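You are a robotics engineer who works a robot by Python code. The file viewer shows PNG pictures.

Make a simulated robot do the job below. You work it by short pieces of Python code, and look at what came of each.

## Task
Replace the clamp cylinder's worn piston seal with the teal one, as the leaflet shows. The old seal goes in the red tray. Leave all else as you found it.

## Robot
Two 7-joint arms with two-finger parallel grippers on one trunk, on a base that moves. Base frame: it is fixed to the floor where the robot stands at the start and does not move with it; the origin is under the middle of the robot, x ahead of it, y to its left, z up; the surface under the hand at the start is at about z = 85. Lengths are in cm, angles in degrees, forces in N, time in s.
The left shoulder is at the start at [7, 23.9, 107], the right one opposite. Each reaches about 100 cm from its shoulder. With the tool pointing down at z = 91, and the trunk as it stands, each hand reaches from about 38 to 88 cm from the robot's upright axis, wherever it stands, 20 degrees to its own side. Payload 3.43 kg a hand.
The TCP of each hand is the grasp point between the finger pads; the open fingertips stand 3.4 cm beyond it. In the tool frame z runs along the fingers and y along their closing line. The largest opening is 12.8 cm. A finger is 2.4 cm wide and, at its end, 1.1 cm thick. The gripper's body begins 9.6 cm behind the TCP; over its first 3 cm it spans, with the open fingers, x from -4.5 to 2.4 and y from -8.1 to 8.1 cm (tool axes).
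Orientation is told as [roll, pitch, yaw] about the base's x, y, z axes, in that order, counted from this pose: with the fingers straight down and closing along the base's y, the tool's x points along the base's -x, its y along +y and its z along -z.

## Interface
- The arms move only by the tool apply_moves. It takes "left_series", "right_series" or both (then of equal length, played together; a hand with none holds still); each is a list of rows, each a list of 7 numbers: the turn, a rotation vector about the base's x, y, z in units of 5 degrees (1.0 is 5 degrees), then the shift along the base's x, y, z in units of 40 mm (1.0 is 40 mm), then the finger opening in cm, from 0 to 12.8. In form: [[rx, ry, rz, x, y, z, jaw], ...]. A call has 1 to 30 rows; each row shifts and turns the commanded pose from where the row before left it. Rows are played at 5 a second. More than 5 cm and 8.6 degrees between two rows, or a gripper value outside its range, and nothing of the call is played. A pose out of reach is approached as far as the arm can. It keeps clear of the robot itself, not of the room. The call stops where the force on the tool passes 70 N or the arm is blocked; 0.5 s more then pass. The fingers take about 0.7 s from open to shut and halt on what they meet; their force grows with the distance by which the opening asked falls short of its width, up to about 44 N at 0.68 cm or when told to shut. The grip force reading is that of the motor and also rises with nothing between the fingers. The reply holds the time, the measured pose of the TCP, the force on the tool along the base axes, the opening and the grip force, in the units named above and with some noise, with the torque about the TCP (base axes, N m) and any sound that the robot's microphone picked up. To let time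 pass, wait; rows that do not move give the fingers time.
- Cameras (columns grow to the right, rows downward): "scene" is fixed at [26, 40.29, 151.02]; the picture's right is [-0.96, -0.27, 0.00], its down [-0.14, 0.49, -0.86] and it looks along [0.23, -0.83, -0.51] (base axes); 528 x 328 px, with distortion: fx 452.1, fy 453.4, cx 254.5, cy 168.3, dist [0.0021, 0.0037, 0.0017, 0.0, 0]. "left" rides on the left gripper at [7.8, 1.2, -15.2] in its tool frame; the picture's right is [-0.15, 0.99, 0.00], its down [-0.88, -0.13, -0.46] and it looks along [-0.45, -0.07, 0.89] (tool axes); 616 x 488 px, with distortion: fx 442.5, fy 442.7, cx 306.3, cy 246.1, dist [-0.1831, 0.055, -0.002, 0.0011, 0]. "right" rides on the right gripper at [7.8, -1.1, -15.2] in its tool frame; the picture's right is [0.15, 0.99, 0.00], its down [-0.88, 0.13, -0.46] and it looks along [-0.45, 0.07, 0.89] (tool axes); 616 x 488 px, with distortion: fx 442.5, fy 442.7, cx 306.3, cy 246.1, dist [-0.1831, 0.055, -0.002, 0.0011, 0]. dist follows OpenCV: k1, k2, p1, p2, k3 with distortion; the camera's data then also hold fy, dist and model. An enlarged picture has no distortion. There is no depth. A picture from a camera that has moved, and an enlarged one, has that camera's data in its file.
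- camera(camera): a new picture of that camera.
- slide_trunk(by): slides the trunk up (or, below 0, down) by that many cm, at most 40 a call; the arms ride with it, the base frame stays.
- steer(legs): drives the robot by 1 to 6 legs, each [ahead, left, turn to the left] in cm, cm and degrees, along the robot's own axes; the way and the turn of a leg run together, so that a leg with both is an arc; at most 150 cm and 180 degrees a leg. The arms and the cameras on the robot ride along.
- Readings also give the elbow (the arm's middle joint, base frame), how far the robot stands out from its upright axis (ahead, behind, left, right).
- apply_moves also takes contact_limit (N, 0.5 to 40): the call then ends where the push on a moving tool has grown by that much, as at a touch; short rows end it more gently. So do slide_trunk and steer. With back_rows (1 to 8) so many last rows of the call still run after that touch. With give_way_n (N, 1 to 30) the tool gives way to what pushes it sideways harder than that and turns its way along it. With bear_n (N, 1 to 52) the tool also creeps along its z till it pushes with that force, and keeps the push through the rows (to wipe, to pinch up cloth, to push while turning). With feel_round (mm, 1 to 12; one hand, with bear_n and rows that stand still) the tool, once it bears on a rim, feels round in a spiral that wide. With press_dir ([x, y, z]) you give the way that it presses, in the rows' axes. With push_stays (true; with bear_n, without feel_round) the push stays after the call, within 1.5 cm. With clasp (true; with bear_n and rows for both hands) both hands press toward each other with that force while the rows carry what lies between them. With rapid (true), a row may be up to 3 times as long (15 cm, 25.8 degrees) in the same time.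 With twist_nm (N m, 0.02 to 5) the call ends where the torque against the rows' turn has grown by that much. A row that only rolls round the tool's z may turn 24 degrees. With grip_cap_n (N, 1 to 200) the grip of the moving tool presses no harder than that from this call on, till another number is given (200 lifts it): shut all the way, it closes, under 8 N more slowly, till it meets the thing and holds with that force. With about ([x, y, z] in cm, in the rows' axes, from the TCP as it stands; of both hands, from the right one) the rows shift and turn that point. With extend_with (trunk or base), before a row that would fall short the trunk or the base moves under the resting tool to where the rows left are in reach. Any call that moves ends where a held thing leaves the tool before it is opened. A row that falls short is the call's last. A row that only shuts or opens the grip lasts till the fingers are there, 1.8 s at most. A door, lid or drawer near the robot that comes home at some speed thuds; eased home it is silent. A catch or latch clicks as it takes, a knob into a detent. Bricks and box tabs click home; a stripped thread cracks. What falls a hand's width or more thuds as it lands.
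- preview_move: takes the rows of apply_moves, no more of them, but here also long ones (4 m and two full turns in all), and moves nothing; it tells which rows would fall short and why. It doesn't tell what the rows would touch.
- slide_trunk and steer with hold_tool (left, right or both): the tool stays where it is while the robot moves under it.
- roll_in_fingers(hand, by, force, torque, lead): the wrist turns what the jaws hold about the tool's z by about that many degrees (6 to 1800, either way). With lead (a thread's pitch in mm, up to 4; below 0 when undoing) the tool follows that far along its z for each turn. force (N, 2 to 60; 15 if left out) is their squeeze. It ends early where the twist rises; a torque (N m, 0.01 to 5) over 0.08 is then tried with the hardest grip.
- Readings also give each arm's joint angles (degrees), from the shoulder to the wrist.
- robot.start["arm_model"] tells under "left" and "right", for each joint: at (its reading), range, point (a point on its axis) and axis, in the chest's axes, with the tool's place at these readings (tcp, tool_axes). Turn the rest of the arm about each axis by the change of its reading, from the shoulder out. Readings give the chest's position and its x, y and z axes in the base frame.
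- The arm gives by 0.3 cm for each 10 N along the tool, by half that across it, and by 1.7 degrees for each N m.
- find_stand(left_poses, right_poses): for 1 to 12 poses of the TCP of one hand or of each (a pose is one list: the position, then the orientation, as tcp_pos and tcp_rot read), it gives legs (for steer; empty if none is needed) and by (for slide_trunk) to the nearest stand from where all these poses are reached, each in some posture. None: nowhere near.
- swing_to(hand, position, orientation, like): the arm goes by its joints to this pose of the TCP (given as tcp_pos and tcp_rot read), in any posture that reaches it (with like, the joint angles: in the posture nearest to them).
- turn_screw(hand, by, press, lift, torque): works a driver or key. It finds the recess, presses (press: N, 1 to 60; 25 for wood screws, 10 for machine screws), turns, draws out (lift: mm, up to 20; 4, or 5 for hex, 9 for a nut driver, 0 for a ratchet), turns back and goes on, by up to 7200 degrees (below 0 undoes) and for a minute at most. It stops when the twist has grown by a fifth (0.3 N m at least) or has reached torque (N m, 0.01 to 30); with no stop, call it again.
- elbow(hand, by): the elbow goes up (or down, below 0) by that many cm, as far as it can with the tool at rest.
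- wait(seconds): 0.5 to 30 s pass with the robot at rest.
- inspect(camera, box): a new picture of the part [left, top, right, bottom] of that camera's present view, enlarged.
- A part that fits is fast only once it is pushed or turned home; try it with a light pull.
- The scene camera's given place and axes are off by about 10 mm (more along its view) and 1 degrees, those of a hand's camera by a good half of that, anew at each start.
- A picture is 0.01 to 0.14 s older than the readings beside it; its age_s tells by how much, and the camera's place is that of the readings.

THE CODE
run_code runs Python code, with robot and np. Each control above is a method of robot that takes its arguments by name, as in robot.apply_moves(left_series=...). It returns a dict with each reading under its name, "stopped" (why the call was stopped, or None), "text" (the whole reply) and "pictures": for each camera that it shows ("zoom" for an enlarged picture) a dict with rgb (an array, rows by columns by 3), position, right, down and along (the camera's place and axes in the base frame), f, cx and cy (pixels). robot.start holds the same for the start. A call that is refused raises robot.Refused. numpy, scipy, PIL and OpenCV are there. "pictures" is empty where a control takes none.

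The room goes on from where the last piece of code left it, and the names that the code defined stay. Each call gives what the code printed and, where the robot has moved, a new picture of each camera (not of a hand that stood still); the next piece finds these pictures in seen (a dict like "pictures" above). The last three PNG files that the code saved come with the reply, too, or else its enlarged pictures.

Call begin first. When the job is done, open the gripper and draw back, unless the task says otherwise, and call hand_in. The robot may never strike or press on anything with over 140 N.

Request:
begin()

```text
The code runs in /workdir/runs/start0.
time_s: 0.0
left_tcp_pos: [64.79, -5.46, 107.4]
left_tcp_rot: [0.0, 0.1, -0.1]
left_contact_force: [0.3, 0.5, 0.0]
left_torque: [0.0, -0.02, -0.03]
left_grip_width: 12.81
left_finger_force: 0.0
left_joint angles: [106.3, 1.7, -77.0, 63.0, -81.1, 109.0, -115.4]
left_elbow: [47.86, 21.81, 119.56]
right_tcp_pos: [33.43, -50.08, 105.57]
right_tcp_rot: [0.1, 0.1, 0.0]
right_contact_force: [-0.2, -0.2, 0.7]
right_torque: [0.02, -0.01, 0.02]
right_grip_width: 12.78
right_finger_force: 0.0
right_joint angles: [21.3, 128.9, -12.9, 122.8, 127.1, -81.0, 17.9]
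right_elbow: [0.57, -57.54, 132.91]
trunk travel left (down, up): [-55.0, 39.0]
robot x, y, heading: [-0.08, 0.15, -0.2]
stands out: [70.1, 29.9, 30.3, 66.4]
chest position: [0.35, -0.21, 106.92]
chest axes: [[1.0, 0.0, -0.0031], [0.0, 1.0, 0.002], [0.0031, -0.002, 1.0]]
at 0 s; pictures: scene, right, left
```

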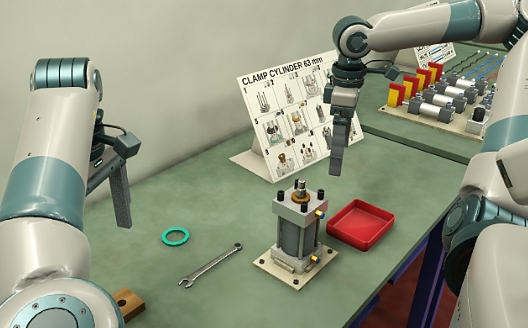

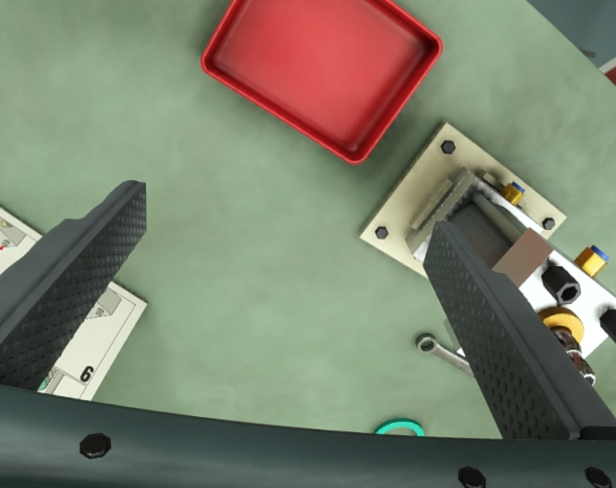

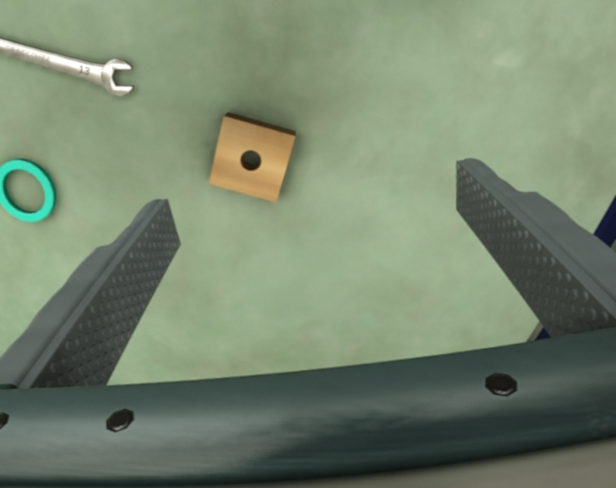

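```python
from PIL import Image
import cv2
print(robot.start.keys())
print(robot.start['arm_model'])
r=robot.inspect(camera='scene',box=[230,45,370,190])
Image.fromarray(r['pictures']['zoom']['rgb']).save('a.png')
r=robot.inspect(camera='scene',box=[240,165,360,295])
Image.fromarray(r['pictures']['zoom']['rgb']).save('b.png')
print(r['text'])
print({k:v for k,v in r['pictures']['zoom'].items() if k!='rgb'}, r['pictures']['zoom']['rgb'].shape)
for c in robot.start['pictures']:
    print(c,{k:v for k,v in robot.start['pictures'][c].items() if k!='rgb'})
```

```text
dict_keys(['stopped', 'text', 'time_s', 'left_tcp_pos', 'left_tcp_rot', 'left_contact_force', 'left_torque', 'left_grip_width', 'left_finger_force', 'left_joint angles', 'left_elbow', 'right_tcp_pos', 'right_tcp_rot', 'right_contact_force', 'right_torque', 'right_grip_width', 'right_finger_force', 'right_joint angles', 'right_elbow', 'trunk travel left (down, up)', 'robot x, y, heading', 'stands out', 'chest position', 'chest axes', 'pictures', 'arm_model'])
{'left': {'at': [106.3, 1.69, -76.97, 62.95, -81.09, 109.01, -115.37], 'range': [[-66.0, 170.0], [-23.0, 147.0], [-147.0, 147.0], [2.0, 144.0], [-164.0, 164.0], [-115.0, 115.0], [-172.0, 172.0]], 'point': [[6.67, 16.54, 0.02], [6.67, 24.16, 0.01], [18.99, 24.55, 3.65], [47.61, 22.27, 12.89], [54.8, 14.61, 16.94], [64.03, -4.92, 24.5], [64.06, -4.93, 19.0]], 'axis': [[0.0, -1.0, 0.002], [-0.2837, 0.0019, 0.9589], [-0.9585, -0.0301, -0.2835], [0.2828, -0.2272, -0.9319], [-0.4035, 0.8533, -0.3304], [0.9035, 0.4286, 0.0035], [-0.0053, 0.003, 1.0]], 'slides': [False, False, False, False, False, False, False], 'tcp': [64.16, -4.99, 0.9], 'tool_axes': [[-1.0, 0.0, -0.0053], [0.0, 1.0, -0.003], [0.0053, -0.003, -1.0]]}, 'right': {'at': [21.34, 128.95, -12.88, 122.83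, 127.1, -80.98, 17.94], 'range': [[-66.0, 170.0], [-23.0, 147.0], [-147.0, 147.0], [2.0, 144.0], [-164.0, 164.0], [-115.0, 115.0], [-172.0, 172.0]], 'point': [[6.67, -16.11, 0.09], [6.67, -23.73, 0.1], [3.7, -33.71, 7.64], [-0.04, -57.45, 25.86], [11.17, -56.56, 26.18], [32.7, -49.61, 22.68], [32.73, -49.63, 17.18]], 'axis': [[0.0, -1.0, 0.002], [-0.9303, -0.0007, -0.3668], [-0.2306, -0.7766, 0.5863], [-0.0707, 0.6143, 0.7859], [0.9405, 0.3036, -0.1527], [0.3077, -0.9515, 0.0039], [0.0051, -0.0024, -1.0]], 'slides': [False, False, False, False, False, False, False], 'tcp': [32.82, -49.67, -0.92], 'tool_axes': [[-1.0, 0.0002, -0.0051], [0.0002, 1.0, -0.0024], [0.0051, -0.0024, -1.0]]}}
2.54 times; it has an f, cx and cy of its own
{'position': array([ 26.  ,  40.29, 151.02]), 'right': array([-0.9626, -0.2708,  0.    ]), 'down': array([-0.138 ,  0.4906, -0.8604]), 'along': array([ 0.233 , -0.8282, -0.5096]), 'f': 1147.0, 'cx': 148.6, 'cy': 8.4, 'age_s': 0.038} (328, 528, 3)
scene {'position': array([ 26.  ,  40.29, 151.02]), 'right': array([-0.9626, -0.2708,  0.    ]), 'down': array([-0.138 ,  0.4906, -0.8604]), 'along': array([ 0.233 , -0.8282, -0.5096]), 'f': 452.1, 'cx': 254.5, 'cy': 168.3, 'fy': 453.4, 'dist': array([0.0021, 0.0037, 0.0017, 0.    , 0.    ]), 'model': 'radial', 'age_s': 0.038}
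right {'position': array([ 25.78, -51.27, 120.89]), 'right': array([-0.1457,  0.9894,  0.0016]), 'down': array([0.8815, 0.1291, 0.4542]), 'along': array([ 0.4491,  0.0676, -0.8909]), 'f': 442.5, 'cx': 306.3, 'cy': 246.1, 'fy': 442.7, 'dist': array([-0.1831,  0.055 , -0.002 ,  0.0011,  0.    ]), 'model': 'radial', 'age_s': 0.05}
left {'position': array([ 57.1 ,  -4.39, 122.61]), 'right': array([0.146 , 0.9893, 0.0016]), 'down': array([ 0.8812, -0.1307,  0.4542]), 'along': array([ 0.4497, -0.0649, -0.8908]), 'f': 442.5, 'cx': 306.3, 'cy': 246.1, 'fy': 442.7, 'dist': array([-0.1831,  0.055 , -0.002 ,  0.0011,  0.    ]), 'model': 'radial', 'age_s': 0.041}
at 0 s; pictures: a.png, b.png
```

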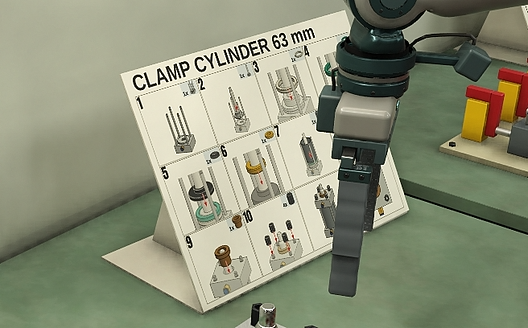

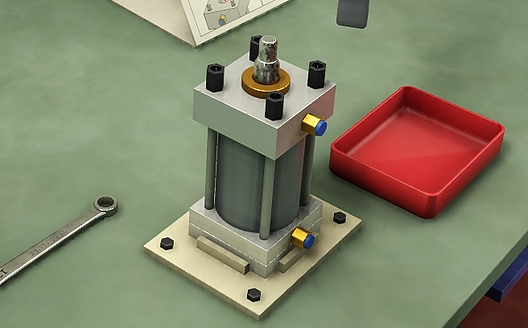

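```python
from scipy.spatial.transform import Rotation as Rot
def ray(p,u,v):
    if 'dist' in p:
        K=np.array([[p['f'],0,p['cx']],[0,p.get('fy',p['f']),p['cy']],[0,0,1]])
        x,y=cv2.undistortPointsIter(np.array([[[u,v]]],float),K,np.array(p['dist'],float),None,None,(cv2.TERM_CRITERIA_COUNT,50,0))[0,0]
    else:
        x=(u-p['cx'])/p['f'];y=(v-p['cy'])/p['f']
    d=np.array(p['right'])*x+np.array(p['down'])*y+np.array(p['along'])
    return np.array(p['position'],float),d/np.linalg.norm(d)
def onz(p,u,v,z):
    o,d=ray(p,u,v); return o+d*(z-o[2])/d[2]
def proj(p,P):
    P=np.atleast_2d(np.array(P,float))-np.array(p['position'])
    c=np.stack([P@np.array(p['right']),P@np.array(p['down']),P@np.array(p['along'])],1)
    K=np.array([[p['f'],0,p['cx']],[0,p.get('fy',p['f']),p['cy']],[0,0,1]])
    uv=cv2.projectPoints(c,np.zeros(3),np.zeros(3),K,np.array(p.get('dist',np.zeros(5)),float))[0][:,0]
    return uv
def tri(obs):
    A=np.zeros((3,3));b=np.zeros(3)
    rs=[ray(*o) for o in obs]
    for o,d in rs:
        M=np.eye(3)-np.outer(d,d);A+=M;b+=M@o
    P=np.linalg.solve(A,b)
    return P,[round(float(np.linalg.norm(np.cross(P-o,d))),2) for o,d in rs]
np.set_printoptions(precision=2,suppress=True,linewidth=160)
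S=robot.start['pictures']
for n,(u,v) in dict(leafBL=(272,182),leafBR=(362,141),leafback=(229,158),seal=(176,237),wr_open=(185,283),wr_ring=(238,246),pl1=(253,262),pl2=(298,291),pl3=(339,252),tray=(360,228),block=(122,310)).items():
    print(n,onz(S['scene'],u,v,85))
for n,(u,v) in dict(pl_a=(446,122),pl_b=(361,237),pl_c=(566,217),ring=(427,343),tray=(322,60)).items():
    print(n,onz(S['right'],u,v,85))
for n,(u,v) in dict(seal=(24,190),open=(120,77),block=(250,160)).items():
    print(n,onz(S['left'],u,v,85))
print(tri([(S['scene'],176,237),(S['left'],24,190)]))
print(tri([(S['scene'],238,246),(S['right'],427,343)]))
```

```text
leafBL [ 49.61 -61.26  85.  ]
leafBR [ 27.79 -92.73  85.  ]
leafback [ 65.13 -70.73  85.  ]
seal [ 65.12 -32.66  85.  ]
wr_open [ 57.42 -19.9   85.  ]
wr_ring [ 50.57 -33.51  85.  ]
pl1 [ 45.95 -29.46  85.  ]
pl2 [ 35.18 -23.92  85.  ]
pl3 [ 28.75 -37.6   85.  ]
tray [ 24.98 -47.37  85.  ]
block [ 66.03 -10.3   85.  ]
pl_a [ 30.95 -38.89  85.  ]
pl_b [ 42.25 -43.79  85.  ]
pl_c [ 37.35 -24.88  85.  ]
ring [ 53.37 -34.31  85.  ]
tray [ 27.82 -49.7   85.  ]
seal [ 66.1  -33.28  85.  ]
open [ 58.06 -20.3   85.  ]
block [ 67.   -10.77  85.  ]
(array([ 66.63, -35.28,  82.53]), [0.11, 0.11])
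(array([ 51.79, -34.41,  85.08]), [1.23, 1.23])
at 0 s; pictures: none, as the robot has not moved
```

```python
R0=np.diag([-1.,1,-1])
def Rm(rpy): return Rot.from_euler('xyz',rpy,degrees=True).as_matrix()@R0
def rpy_of(R): return Rot.from_matrix(R@R0.T).as_euler('xyz',degrees=True)
st=dict(robot.start)
JAW={'left':12.8,'right':12.8}
def upd(r):
    global st
    for k,v in r.items():
        if k!='pictures': st[k]=v
    return r
def pos(h): return np.array(st[h+'_tcp_pos'],float)
def rot(h): return Rm(st[h+'_tcp_rot'])
def show(h,r=None):
    print(h,'p',pos(h),'r',np.array(st[h+'_tcp_rot']),'F',st[h+'_contact_force'],'T',st[h+'_torque'],'w',st[h+'_grip_width'],'gf',st[h+'_finger_force'],'t',st['time_s'],'STOP:' +str(st['stopped']) if st.get('stopped') else '')
def extra(r):
    keys=('time_s','left_','right_','trunk travel','robot x','stands out','chest ')
    L=[l for l in r['text'].split('\n') if l.strip() and not l.startswith(keys)]
    if L: print('  >>',' | '.join(L))
def rows_for(dp,rv,jaw,step=3.0,astep=7.0,n=None):
    if n is None: n=int(max(1,np.ceil(np.linalg.norm(dp)/step),np.ceil(np.linalg.norm(rv)/astep)))
    return [list(np.array(rv)/n/5)+list(np.array(dp)/n/4)+[jaw] for i in range(n)]
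def play(h,rows,quiet=False,**kw):
    for i in range(0,len(rows),30):
        r=upd(robot.apply_moves(**{h+'_series':[[float(x) for x in q] for q in rows[i:i+30]]},**kw))
        if not quiet: extra(r)
        if r['stopped']: break
    JAW[h]=rows[-1][6]
    if not quiet: show(h)
    return r
def rel(h,dp=(0,0,0),rv=(0,0,0),jaw=None,step=3.0,astep=7.0,n=None,**kw):
    if jaw is None: jaw=JAW[h]
    return play(h,rows_for(np.array(dp,float),np.array(rv,float),jaw,step,astep,n),**kw)
def go(h,p=None,r=None,jaw=None,**kw):
    dp=np.zeros(3) if p is None else np.array(p,float)-pos(h)
    if r is None: rv=np.zeros(3)
    else:
        R=np.array(r,float); R=R if R.shape==(3,3) else Rm(R)
        rv=np.degrees(Rot.from_matrix(R@rot(h).T).as_rotvec())
    return rel(h,dp,rv,jaw,**kw)
def prev(h,p,r):
    dp=np.array(p,float)-pos(h);R=np.array(r,float); R=R if R.shape==(3,3) else Rm(R)
    rv=np.degrees(Rot.from_matrix(R@rot(h).T).as_rotvec())
    n=int(min(30,max(1,np.ceil(np.linalg.norm(dp)/3),np.ceil(np.linalg.norm(rv)/7))))
    print(robot.preview_move(**{h+'_series':[[float(x) for x in q] for q in rows_for(dp,rv,JAW[h],n=n)]})['text'])
def grip(h,jaw,**kw): return rel(h,jaw=jaw,**kw)
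def cam(c): return robot.camera(camera=c)['pictures'][c]
def zoom(c,box,name=None):
    p=robot.inspect(camera=c,box=[int(x) for x in box])['pictures']['zoom']
    if name: Image.fromarray(p['rgb']).save(name)
    return p
def save(a,name,s=1):
    a=a['rgb'] if isinstance(a,dict) else a
    if s!=1: a=cv2.resize(a,None,fx=s,fy=s,interpolation=cv2.INTER_CUBIC)
    Image.fromarray(a).save(name)
r=go('right',[25,-52,120],[0,0,0])
print(r['text'])
```

```text
>> right joints allow a turn about the tool's z of: [170.0, -190.0]
right p [ 24.69 -51.9  120.34] r [0.1 0.1 0. ] F [-0.3, 0.1, 0.2] T [0.0, 0.01, -0.04] w 12.78 gf 0.0 t 2.7 
time_s: 2.7
left_tcp_pos: [64.76, -5.44, 107.39]
left_tcp_rot: [0.0, 0.1, -0.1]
left_contact_force: [-1.0, 1.2, 0.0]
left_torque: [0.04, -0.04, -0.01]
left_grip_width: 12.81
left_finger_force: 0.0
left_joint angles: [106.3, 1.6, -77.0, 62.8, -81.1, 109.1, -115.5]
left_elbow: [47.86, 21.81, 119.56]
right_tcp_pos: [24.69, -51.9, 120.34]
right_tcp_rot: [0.1, 0.1, 0.0]
right_contact_force: [-0.3, 0.1, 0.2]
right_torque: [0.0, 0.01, -0.04]
right_grip_width: 12.78
right_finger_force: 0.0
right_joint angles: [34.4, 138.1, -10.7, 110.7, 138.6, -101.8, 6.3]
right_elbow: [-8.07, -53.05, 134.88]
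right joints allow a turn about the tool's z of: [170.0, -190.0]
trunk travel left (down, up): [-55.0, 39.0]
robot x, y, heading: [-0.08, 0.15, -0.2]
stands out: [70.1, 29.9, 30.3, 60.9]
chest position: [0.3, -0.2, 106.9]
chest axes: [[1.0, 0.0, -0.0026], [0.0, 1.0, 0.0018], [0.0026, -0.0018, 1.0]]
at 3 s; pictures: scene, right
```

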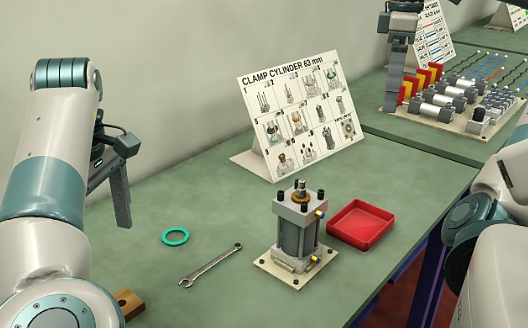

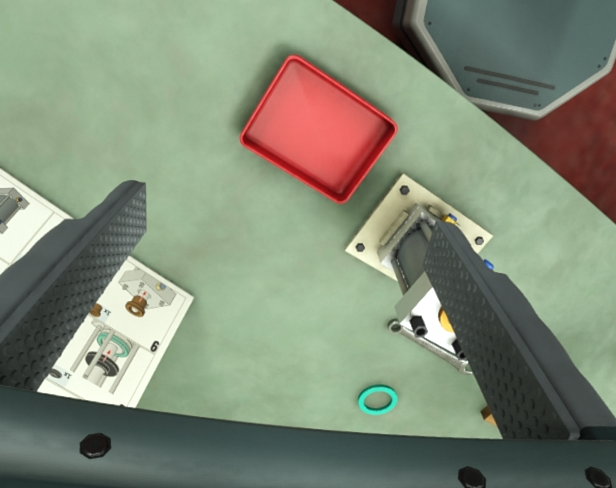

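```python
p=zoom('scene',[236,70,324,125]);save(p,'a.png',2)
p=zoom('scene',[285,52,373,107+10]);save(p,'b.png',2)
p=zoom('scene',[260,112,360,180]);save(p,'c.png',2)
```

```text
at 3 s; pictures: a.png, b.png, c.png
```

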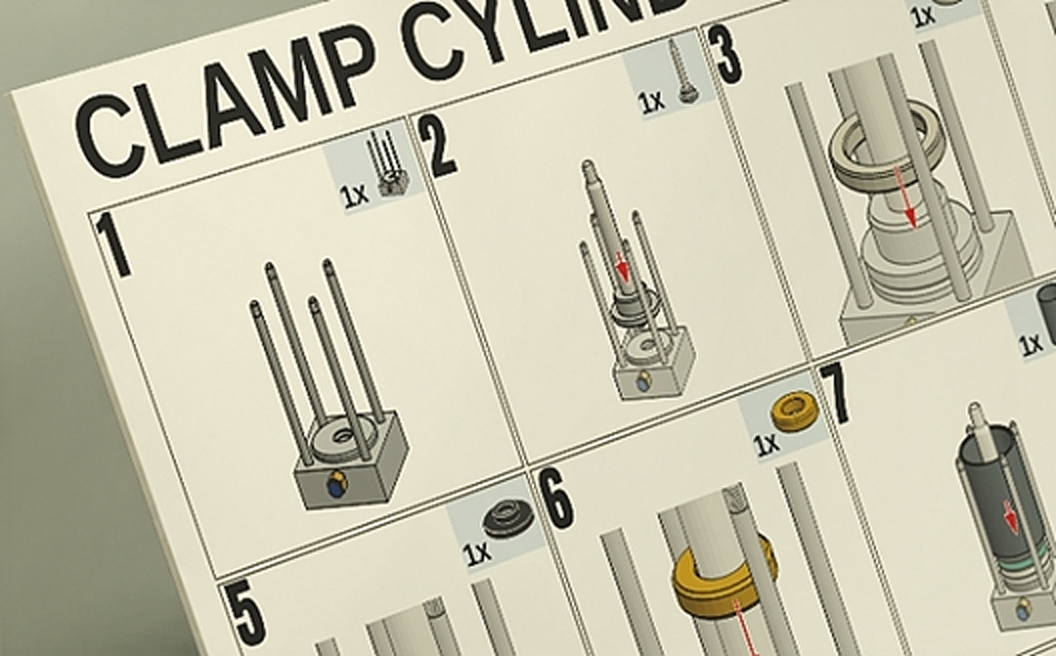

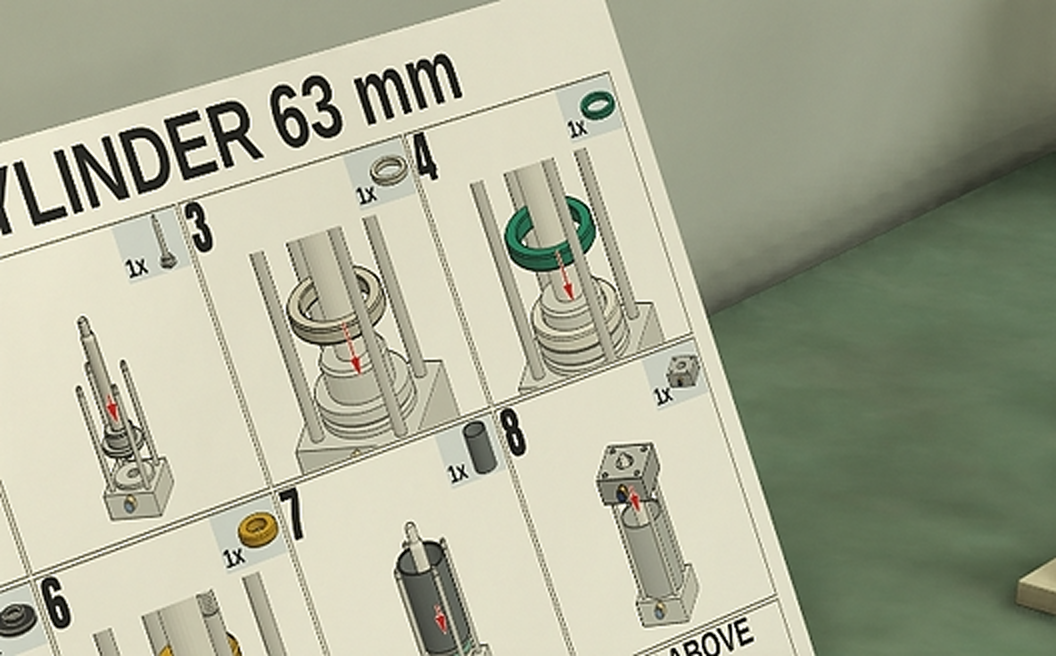

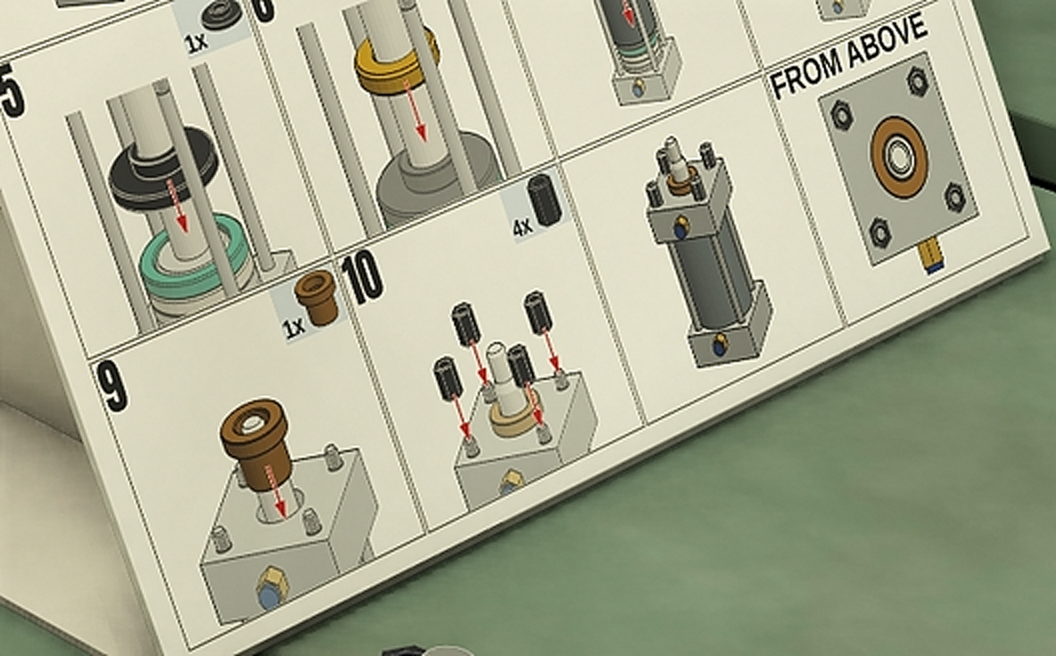

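```python
print(tri([(S['scene'],272,182),(seen['right'],193,296)]))
print('edge',onz(seen['right'],333,0,85),onz(seen['right'],616,222,85))
R=Rot.from_euler('z',-35,degrees=True).as_matrix()@Rm([0,-35,0])
prev('right',[30,-68,118],R)
r=go('right',[30,-68,118],R)
```

```text
(array([ 51.07, -63.04,  84.87]), [1.42, 1.42])
edge [ 13.75 -50.59  85.  ] [32.91 -7.75 85.  ]
every row is in reach
  >> right joints allow a turn about the tool's z of: [140.0, -210.0]
right p [ 30.01 -68.13 117.6 ] r [ -0.4 -35.  -34.8] F [0.4, -0.1, 0.3] T [0.0, 0.01, 0.0] w 12.78 gf 0.1 t 4.9
at 5 s; pictures: scene, right
```

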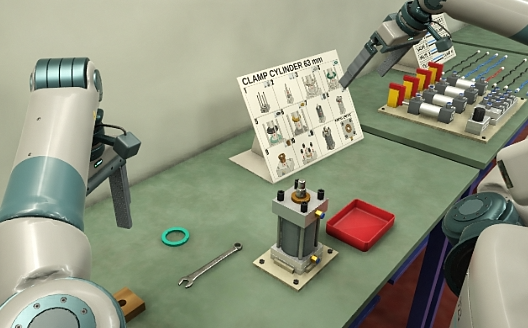

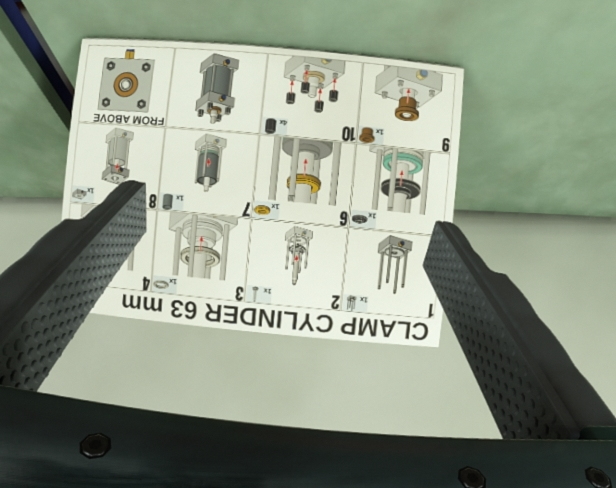

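```python
def zr(box): return np.ascontiguousarray(zoom('right',box)['rgb'][::-1,::-1])
save(np.hstack([zr([335,220,440,320]),zr([245,215,350,315])]),'a.png')
save(np.hstack([zr([145,205,255,305]),zr([348,138,455,232])]),'b.png')
save(np.hstack([zr([250,132,360,228]),zr([155,125,265,220])]),'c.png')
```

```text
at 5 s; pictures: a.png, b.png, c.png
```

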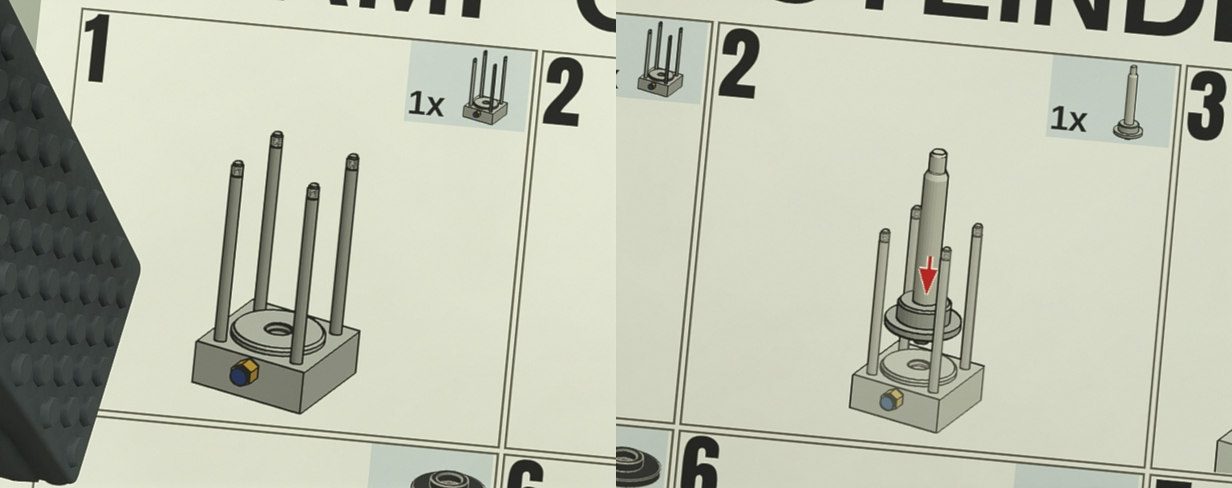

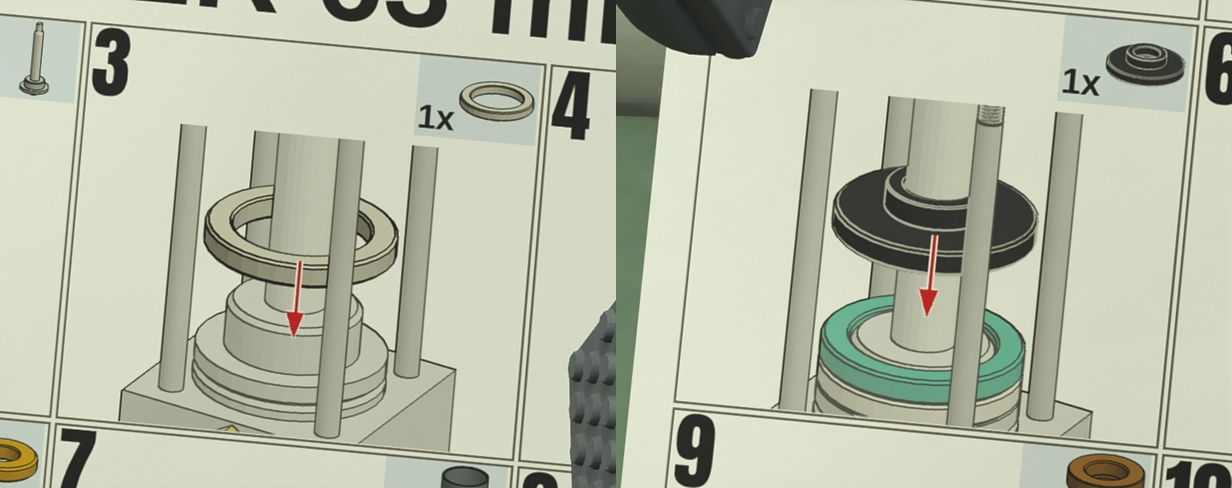

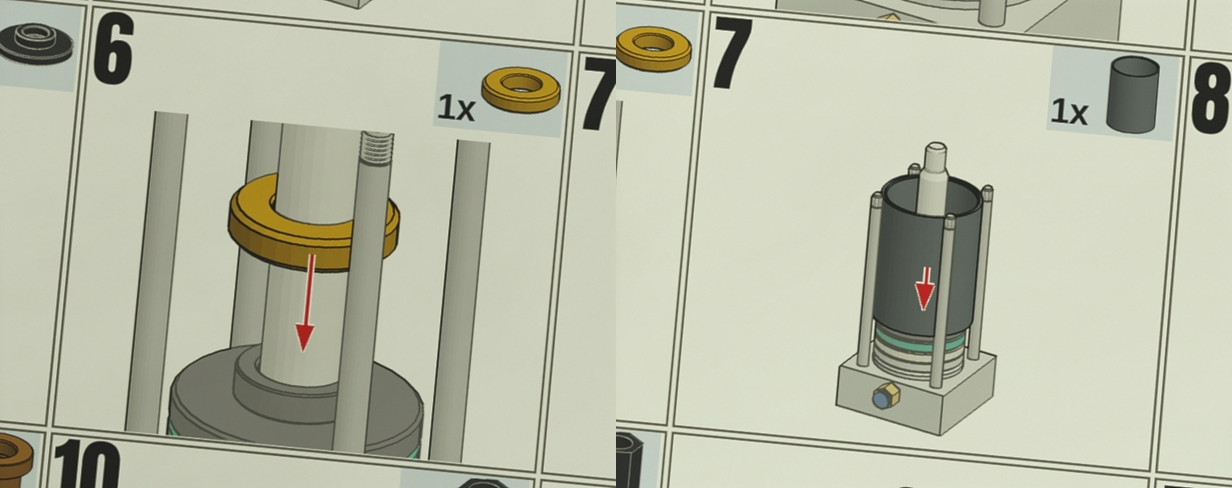

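```python
save(np.hstack([zr([65,120,170,210]),zr([355,55,460,150])]),'a.png')
save(np.hstack([zr([260,48,365,143]),zr([165,42,270,135])]),'b.png')
save(np.hstack([zr([72,38,177,130]),zoom('scene',[315,58,350,95])['rgb'][:, :][np.linspace(0,327,488).astype(int)][:,np.linspace(0,527,786).astype(int)]]),'c.png')
```

```text
at 5 s; pictures: a.png, b.png, c.png
```

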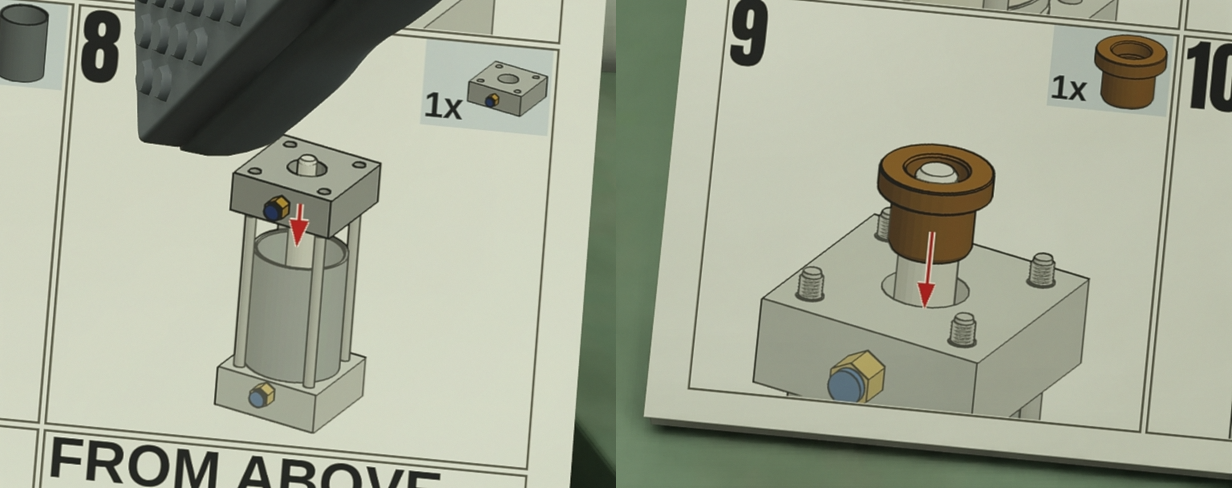

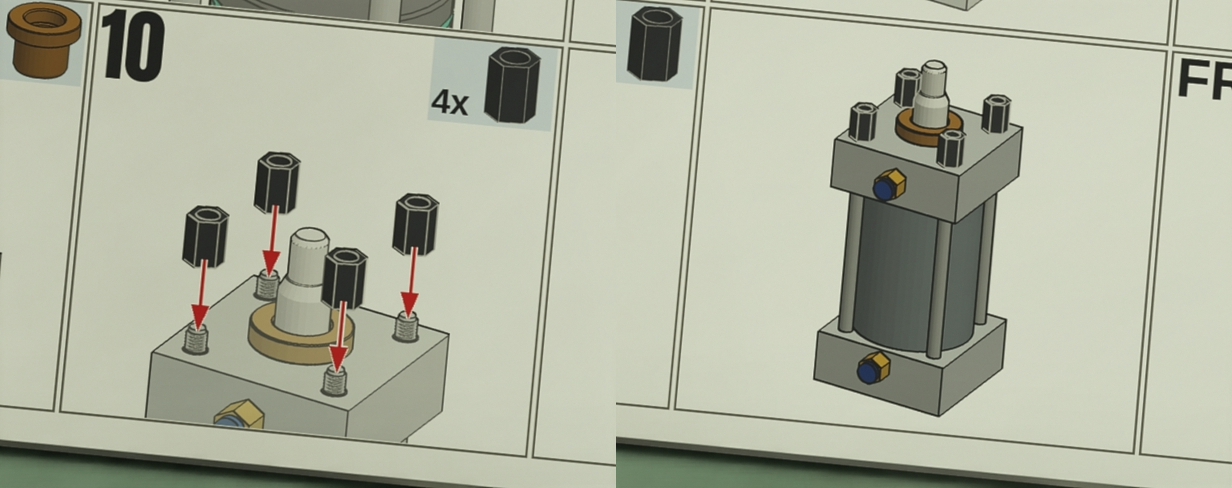

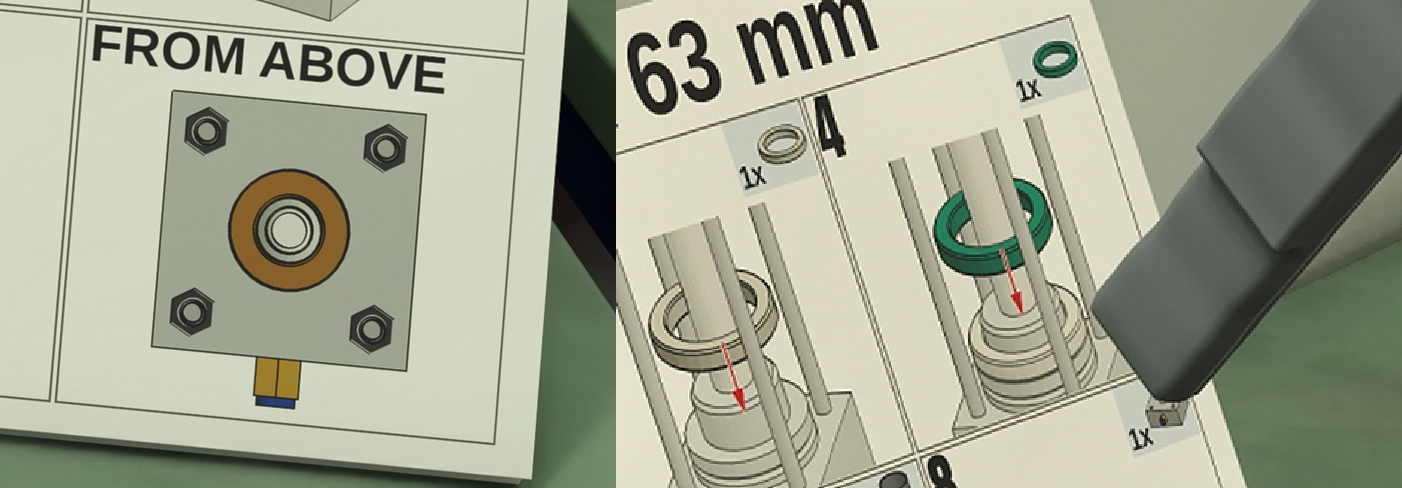

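```python
VIEWS=[]
def snap(h,tag=''):
    r=robot.camera(camera=h); p=r['pictures'][h]
    p=dict(p); p['tcp']=pos(h).copy(); p['R']=rot(h).copy(); p['h']=h; p['tag']=tag
    VIEWS.append(p); return p
r=robot.camera(camera='right'); print(r['text'], r.keys())
snap('right')
r=go('right',[30,-55,122],[0,0,-24])
r=upd(robot.slide_trunk(by=10)); show('right'); show('left')
r=go('right',[38,-33,118],[0,0,-24]); print(st['right_joint angles'],st['right_elbow'])
snap('right')
```

```text
taken dict_keys(['stopped', 'text', 'taken', 'pictures'])
  >> right joints allow a turn about the tool's z of: [150.0, -210.0]
right p [ 30.23 -55.06 122.17] r [  0.1  -0.1 -24. ] F [-0.6, 0.1, 0.6] T [0.01, 0.04, 0.0] w 12.78 gf 0.1 t 6.8 
right p [ 30.23 -54.93 132.07] r [  0.1   0.  -24. ] F [-0.6, 0.4, -0.5] T [0.02, 0.01, 0.01] w 12.78 gf 0.0 t 8.6 
left p [ 64.87  -5.43 117.34] r [ 0.   0.1 -0.1] F [0.2, -0.4, 0.4] T [-0.02, 0.02, -0.01] w 12.81 gf 0.1 t 8.6 
  >> right joints allow a turn about the tool's z of: [110.0, -260.0]
right p [ 38.01 -33.18 118.  ] r [  0.1  -0.1 -24. ] F [0.1, -1.0, 0.7] T [-0.01, 0.03, 0.0] w 12.78 gf 0.1 t 11.4 
[-3.0, 133.7, 23.8, 127.7, 135.3, -76.5, 67.0] [11.82, -53.99, 147.55]
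at 11 s; pictures: scene, right, left
```

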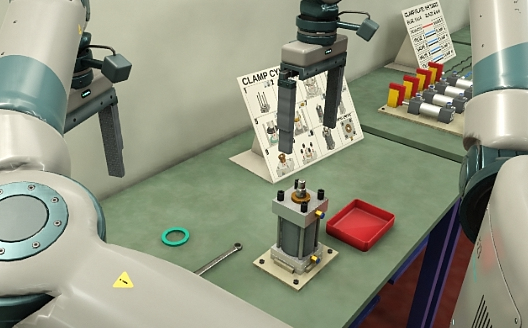

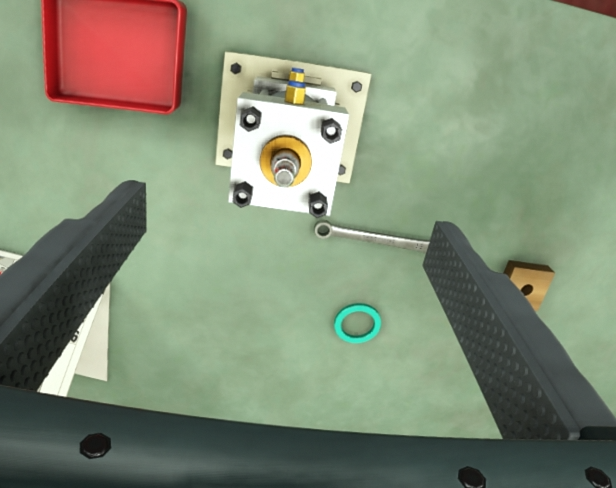

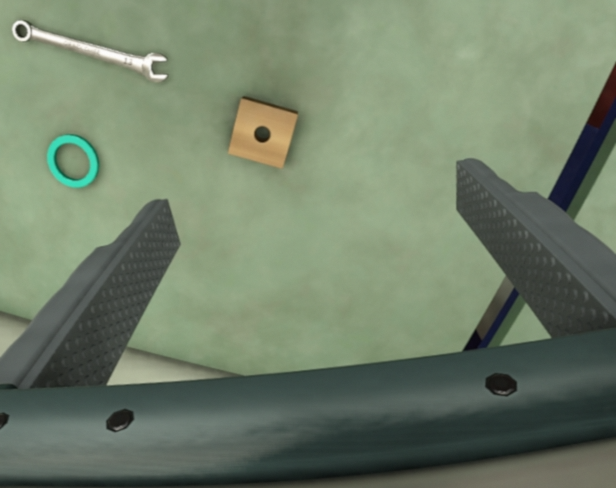

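```python
CAMP={'right':np.array([7.8,-1.1,-15.2]),'left':np.array([7.8,1.2,-15.2])}
def Rz(a): return Rot.from_euler('z',a,degrees=True).as_matrix()
def aim(h,T,R,dist,dv=-0.15):
    al=np.array([-0.45,0.07 if h=='right' else -0.07,0.89]); dn=np.array([-0.88,0.13 if h=='right' else -0.13,-0.46])
    d=al+dv*dn; d/=np.linalg.norm(d)
    return np.array(T)-R@(d*dist)-R@CAMP[h]
T=[39.5,-33.5,97]
ims=[]
for yaw,pit,rol,d in [(-24,20,0,38),(-70,0,0,38),(-110,-5,0,38),(-70,0,18,38),(-24,-15,0,40),(20,0,-15,40),(60,0,0,38),(100,5,0,38),(40,15,10,36)]:
    R=Rz(yaw)@Rm([rol,pit,0]); p=aim('right',T,R,d)
    print(yaw,pit,rol,p)
    assert p[2]>112
    go('right',p,R,quiet=True); show('right')
    upd(robot.wait(seconds=0.5))
    ims.append(snap('right','cal')['rgb'])
save(np.vstack([np.hstack(ims[i:i+3]) for i in (0,3,6)]),'a.png')
```

```text
-24 20 0 [ 42.12 -35.54 117.99]
right p [ 42.   -35.73 118.07] r [  0.2  19.9 -24. ] F [0.3, -0.6, -0.9] T [0.01, -0.01, 0.02] w 12.78 gf 0.1 t 12.8 
-70 0 0 [ 37.33 -29.88 117.82]
right p [ 37.49 -29.61 117.75] r [ -0.3   0.1 -70. ] F [0.2, 0.3, 0.9] T [0.0, 0.02, 0.02] w 12.78 gf 0.1 t 15.5 
-110 -5 0 [ 40.78 -27.64 117.38]
right p [ 40.77 -27.79 117.48] r [   0.2   -5.1 -109.9] F [0.2, 0.0, 0.5] T [0.01, -0.01, -0.02] w 12.78 gf 0.1 t 18.0 
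-70 0 18 [ 31.32 -32.06 116.56]
right p [ 32.56 -31.32 116.95] r [ 15.4   0.3 -75.3] F [-0.7, 0.1, -0.4] T [-0.02, 0.0, -0.04] w 12.78 gf 0.1 t 20.4 
-24 -15 0 [ 29.55 -30.05 117.71]
right p [ 32.03 -31.09 117.09] r [ 12.8  -4.8 -63. ] F [-0.9, 0.2, -0.4] T [-0.01, 0.03, 0.01] w 12.78 gf 0.0 t 21.9 
20 0 -15 [ 33.3  -30.42 119.18]
right p [ 33.14 -30.4  119.17] r [-14.8   0.4  19.9] F [-1.1, -0.4, 0.2] T [0.0, -0.01, 0.05] w 12.78 gf 0.0 t 25.5 
60 0 0 [ 38.12 -37.49 117.82]
right p [ 38.37 -37.59 117.97] r [ 0.2 -0.5 60. ] F [0.1, -0.2, -0.3] T [0.04, -0.01, 0.0] w 12.78 gf 0.1 t 28.0 
100 5 0 [ 40.69 -35.64 118.11]
right p [ 40.51 -35.53 117.93] r [  0.1   5.1 100.1] F [-0.1, -0.2, 0.5] T [-0.01, -0.01, -0.01] w 12.78 gf 0.1 t 30.3 
40 15 10 [ 43.12 -35.65 115.8 ]
right p [ 43.14 -35.72 115.75] r [ 9.9 15.3 40.4] F [-0.4, 0.3, -0.2] T [-0.02, -0.02, 0.02] w 12.78 gf 0.0 t 33.4
at 34 s; pictures: scene, right, a.png
```

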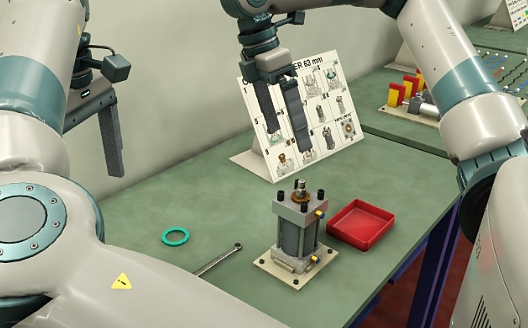

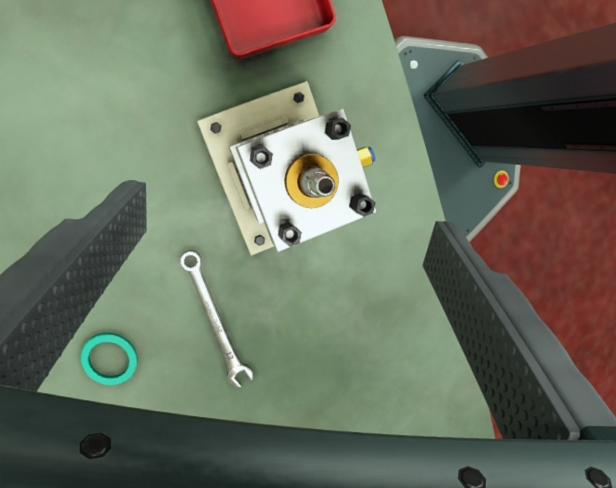

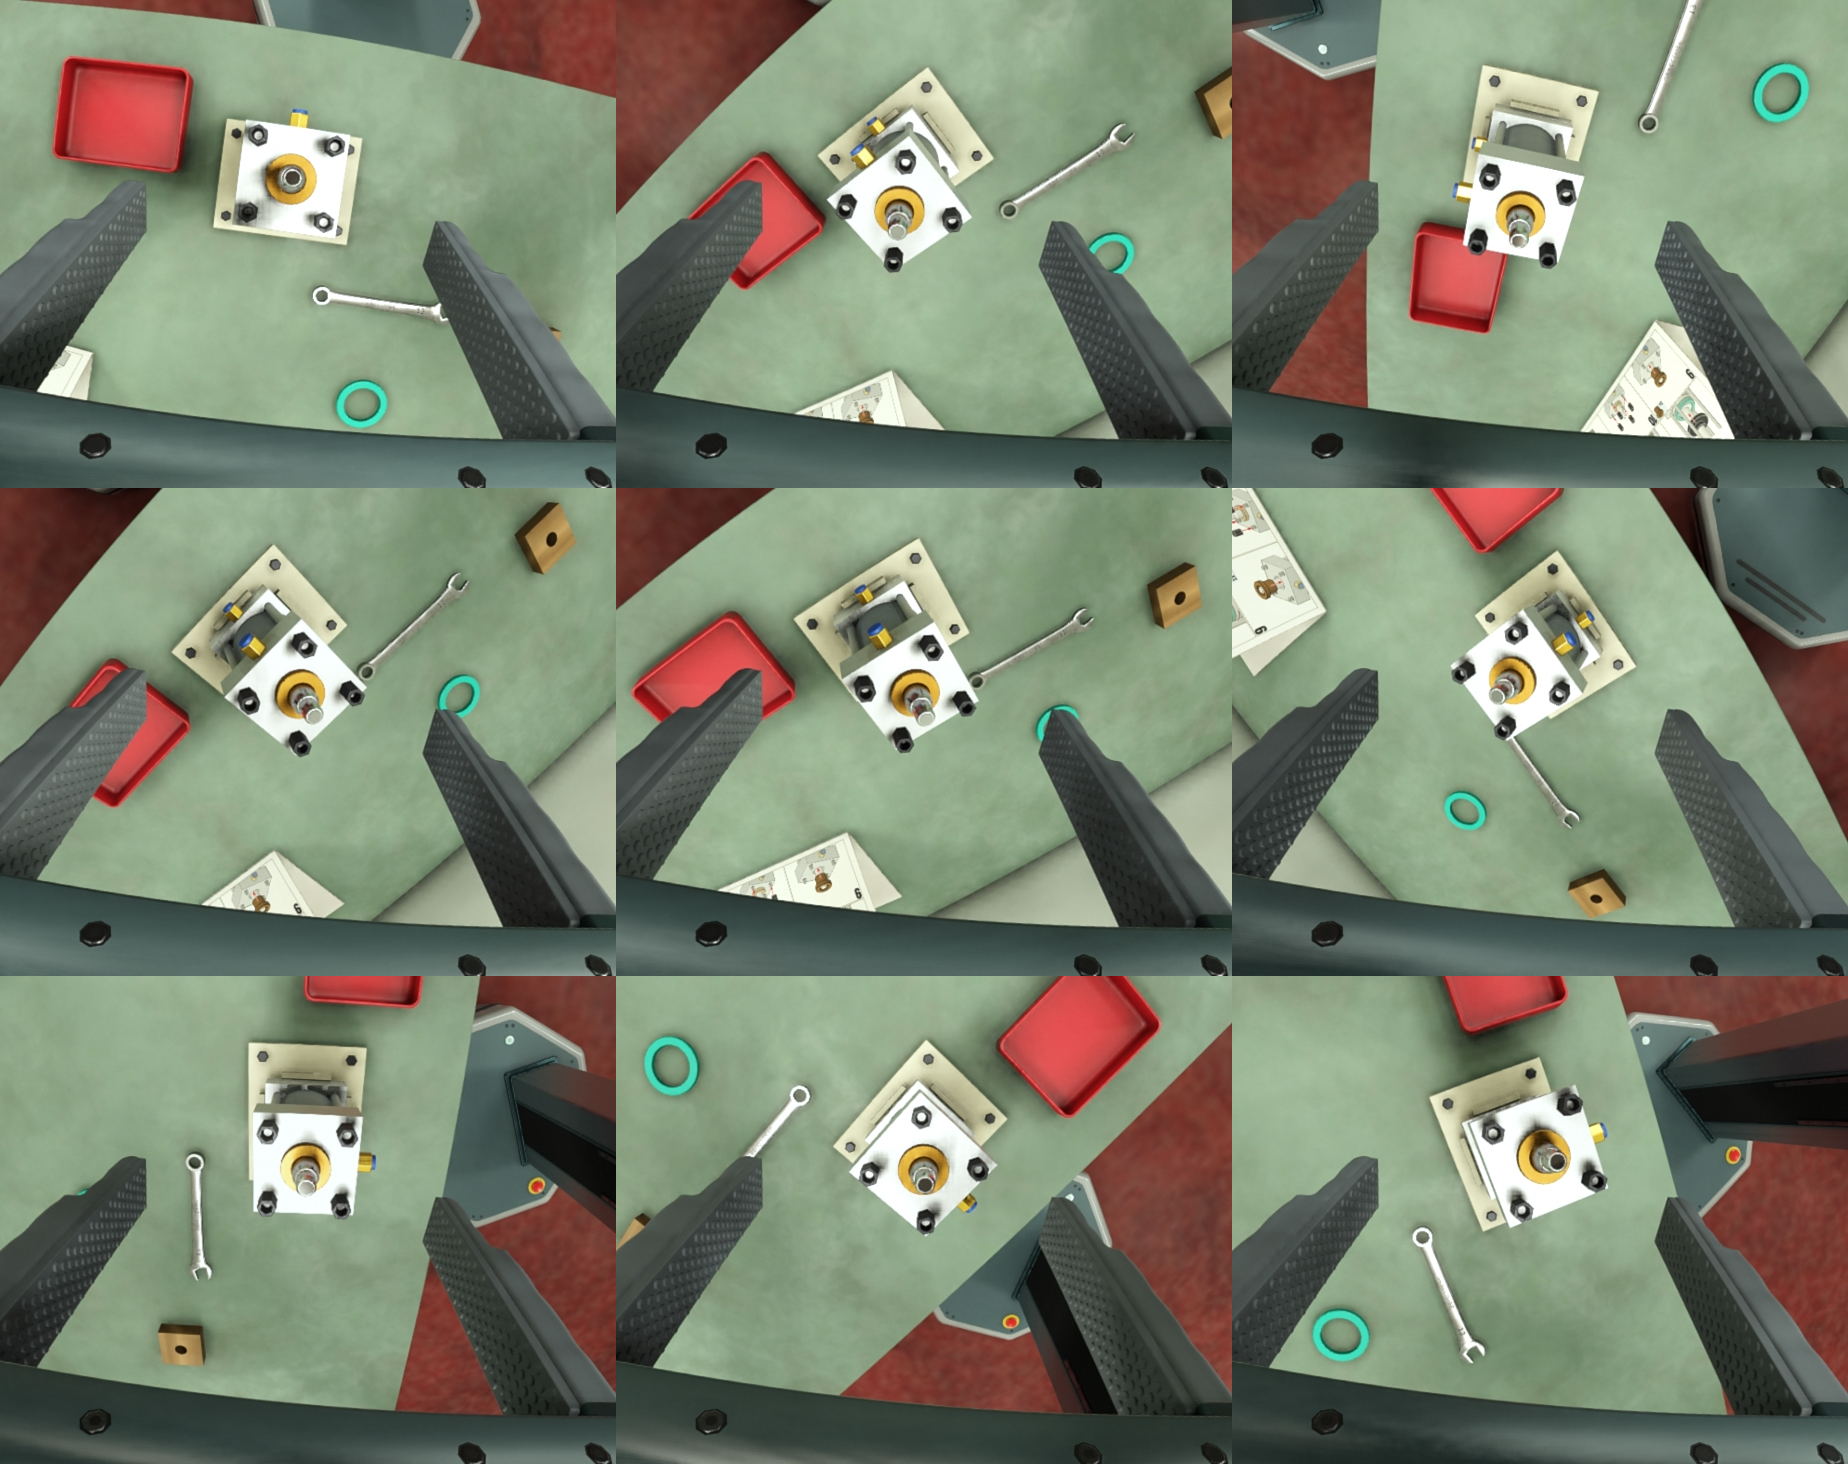

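```python
from scipy import ndimage as ndi
from scipy.optimize import least_squares
CAL=[v for v in VIEWS if v['tag']=='cal']+[VIEWS[1]]
v0=CAL[0];v6=CAL[6]
P0={}
P0['nA']=tri([(v0,257,134),(v6,347,159)])[0];P0['nB']=tri([(v0,334,146),(v6,342,229)])[0]
P0['nC']=tri([(v0,323,221),(v6,267,228)])[0];P0['nD']=tri([(v0,248,212),(v6,268,156)])[0]
P0['bA']=tri([(v0,236,133),(v6,351,84)])[0];P0['bD']=tri([(v0,226,215),(v6,262,80)])[0]
P0['bB']=tri([(CAL[1],310,87),(CAL[2],262,80)])[0];P0['bC']=tri([(CAL[1],361,156),(CAL[2],350,100)])[0]
P0['teal']=tri([(v0,361,403),(CAL[2],549,92)])[0]
P0['wr']=tri([(v0,322,295),(v6,195,186)])[0]
for k in P0: print(k,P0[k])
def hullc(m):
    c=max(cv2.findContours(m.astype(np.uint8),cv2.RETR_EXTERNAL,cv2.CHAIN_APPROX_NONE)[0],key=len)
    h=cv2.convexHull(c);M=cv2.moments(h)
    return np.array([M['m10']/M['m00'],M['m01']/M['m00']]),M['m00']
def blob(v,uv,kind):
    rad={'n':24,'b':13,'t':42,'w':9}[kind];s=4
    u0,v0=int(round(uv[0]))-rad,int(round(uv[1]))-rad
    if u0<0 or v0<0 or u0+2*rad>=616 or v0+2*rad>=488: return None
    a=cv2.resize(v['rgb'][v0:v0+2*rad,u0:u0+2*rad],None,fx=s,fy=s,interpolation=cv2.INTER_CUBIC).astype(float)
    if kind=='n': m=(a.max(2)<125)&(a[...,1]-a[...,2]<14)&(a[...,0]-a[...,2]<25)
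    elif kind=='b': m=a.max(2)<120
    elif kind=='t': m=(a[...,1]-a[...,0]>70)
    elif kind=='w': m=(a[...,1]-a[...,2]>12)&(a[...,1]-a[...,0]>10)
    m=ndi.binary_opening(m,iterations=2)
    lab,n=ndi.label(m)
    best=None
    for i in range(1,n+1):
        mm=lab==i
        if mm.sum()<100: continue
        if mm[0].any() or mm[-1].any() or mm[:,0].any() or mm[:,-1].any(): continue
        c,ar=hullc(mm);c=(c+.5)/s-.5+[u0,v0]
        d=np.linalg.norm(c-uv)
        if best is None or d<best[0]: best=(d,c,ar/s/s)
    return best
OBS=[];tiles=[]
for i,v in enumerate(CAL):
    im=v['rgb'].copy()
    for k,P in P0.items():
        uv=proj(v,P)[0]; b=blob(v,uv,k[0])
        if b and b[0]<12:
            OBS.append((i,k,b[1],b[2])); cv2.circle(im,tuple(int(round(x)) for x in b[1]),2,(255,0,255),-1)
    tiles.append(im)
print(len(OBS))
for o in OBS: print(o[0],o[1],o[2],int(o[3]),end=' ; ')
save(np.vstack([np.hstack(tiles[i:i+3]) for i in (0,3,6)]),'a.png')
```

```text
nA [ 35.91 -36.6  106.81]
nB [ 37.89 -32.04 106.25]
nC [ 42.36 -34.11 106.66]
nD [ 40.39 -38.54 106.64]
bA [ 33.6  -38.73  93.97]
bD [ 40.53 -41.83  93.79]
bB [ 36.38 -26.93  86.35]
bC [ 44.74 -30.75  85.99]
teal [ 68.06 -34.1   82.68]
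wr [ 50.57 -35.32  93.22]
28
0 nA [256.76 134.58] 329 ; 0 nB [332.11 145.85] 343 ; 0 nC [321.26 221.  ] 295 ; 0 nD [245.42 212.67] 419 ; 0 bA [236.29 133.22] 79 ; 0 bD [225.54 215.27] 69 ; 0 bC [339.21 227.68] 6 ; 0 teal [361.12 403.67] 1944 ; 1 bB [309.96  86.73] 82 ; 1 bC [360.3  155.28] 72 ; 1 teal [497.68 251.28] 1264 ; 2 nB [279.39 219.54] 13 ; 2 bB [262.44  80.8 ] 86 ; 2 bC [349.31 100.65] 83 ; 2 teal [548.53  92.31] 2590 ; 3 bB [274.55  76.16] 88 ; 3 bC [330.86 136.59] 73 ; 3 teal [459.25 207.43] 1317 ; 4 bB [298.9   69.88] 88 ; 4 bC [338.06 140.68] 70 ; 6 nA [347.25 156.17] 444 ; 6 nB [340.67 228.77] 403 ; 6 nC [267.29 223.5 ] 274 ; 6 nD [266.62 159.42] 130 ; 6 bA [350.86  84.08] 92 ; 6 bD [262.47  80.05] 85 ; 8 nD [275.48 129.52] 19 ; 9 teal [357.11 323.27] 1486 ;
at 34 s; pictures: a.png
```

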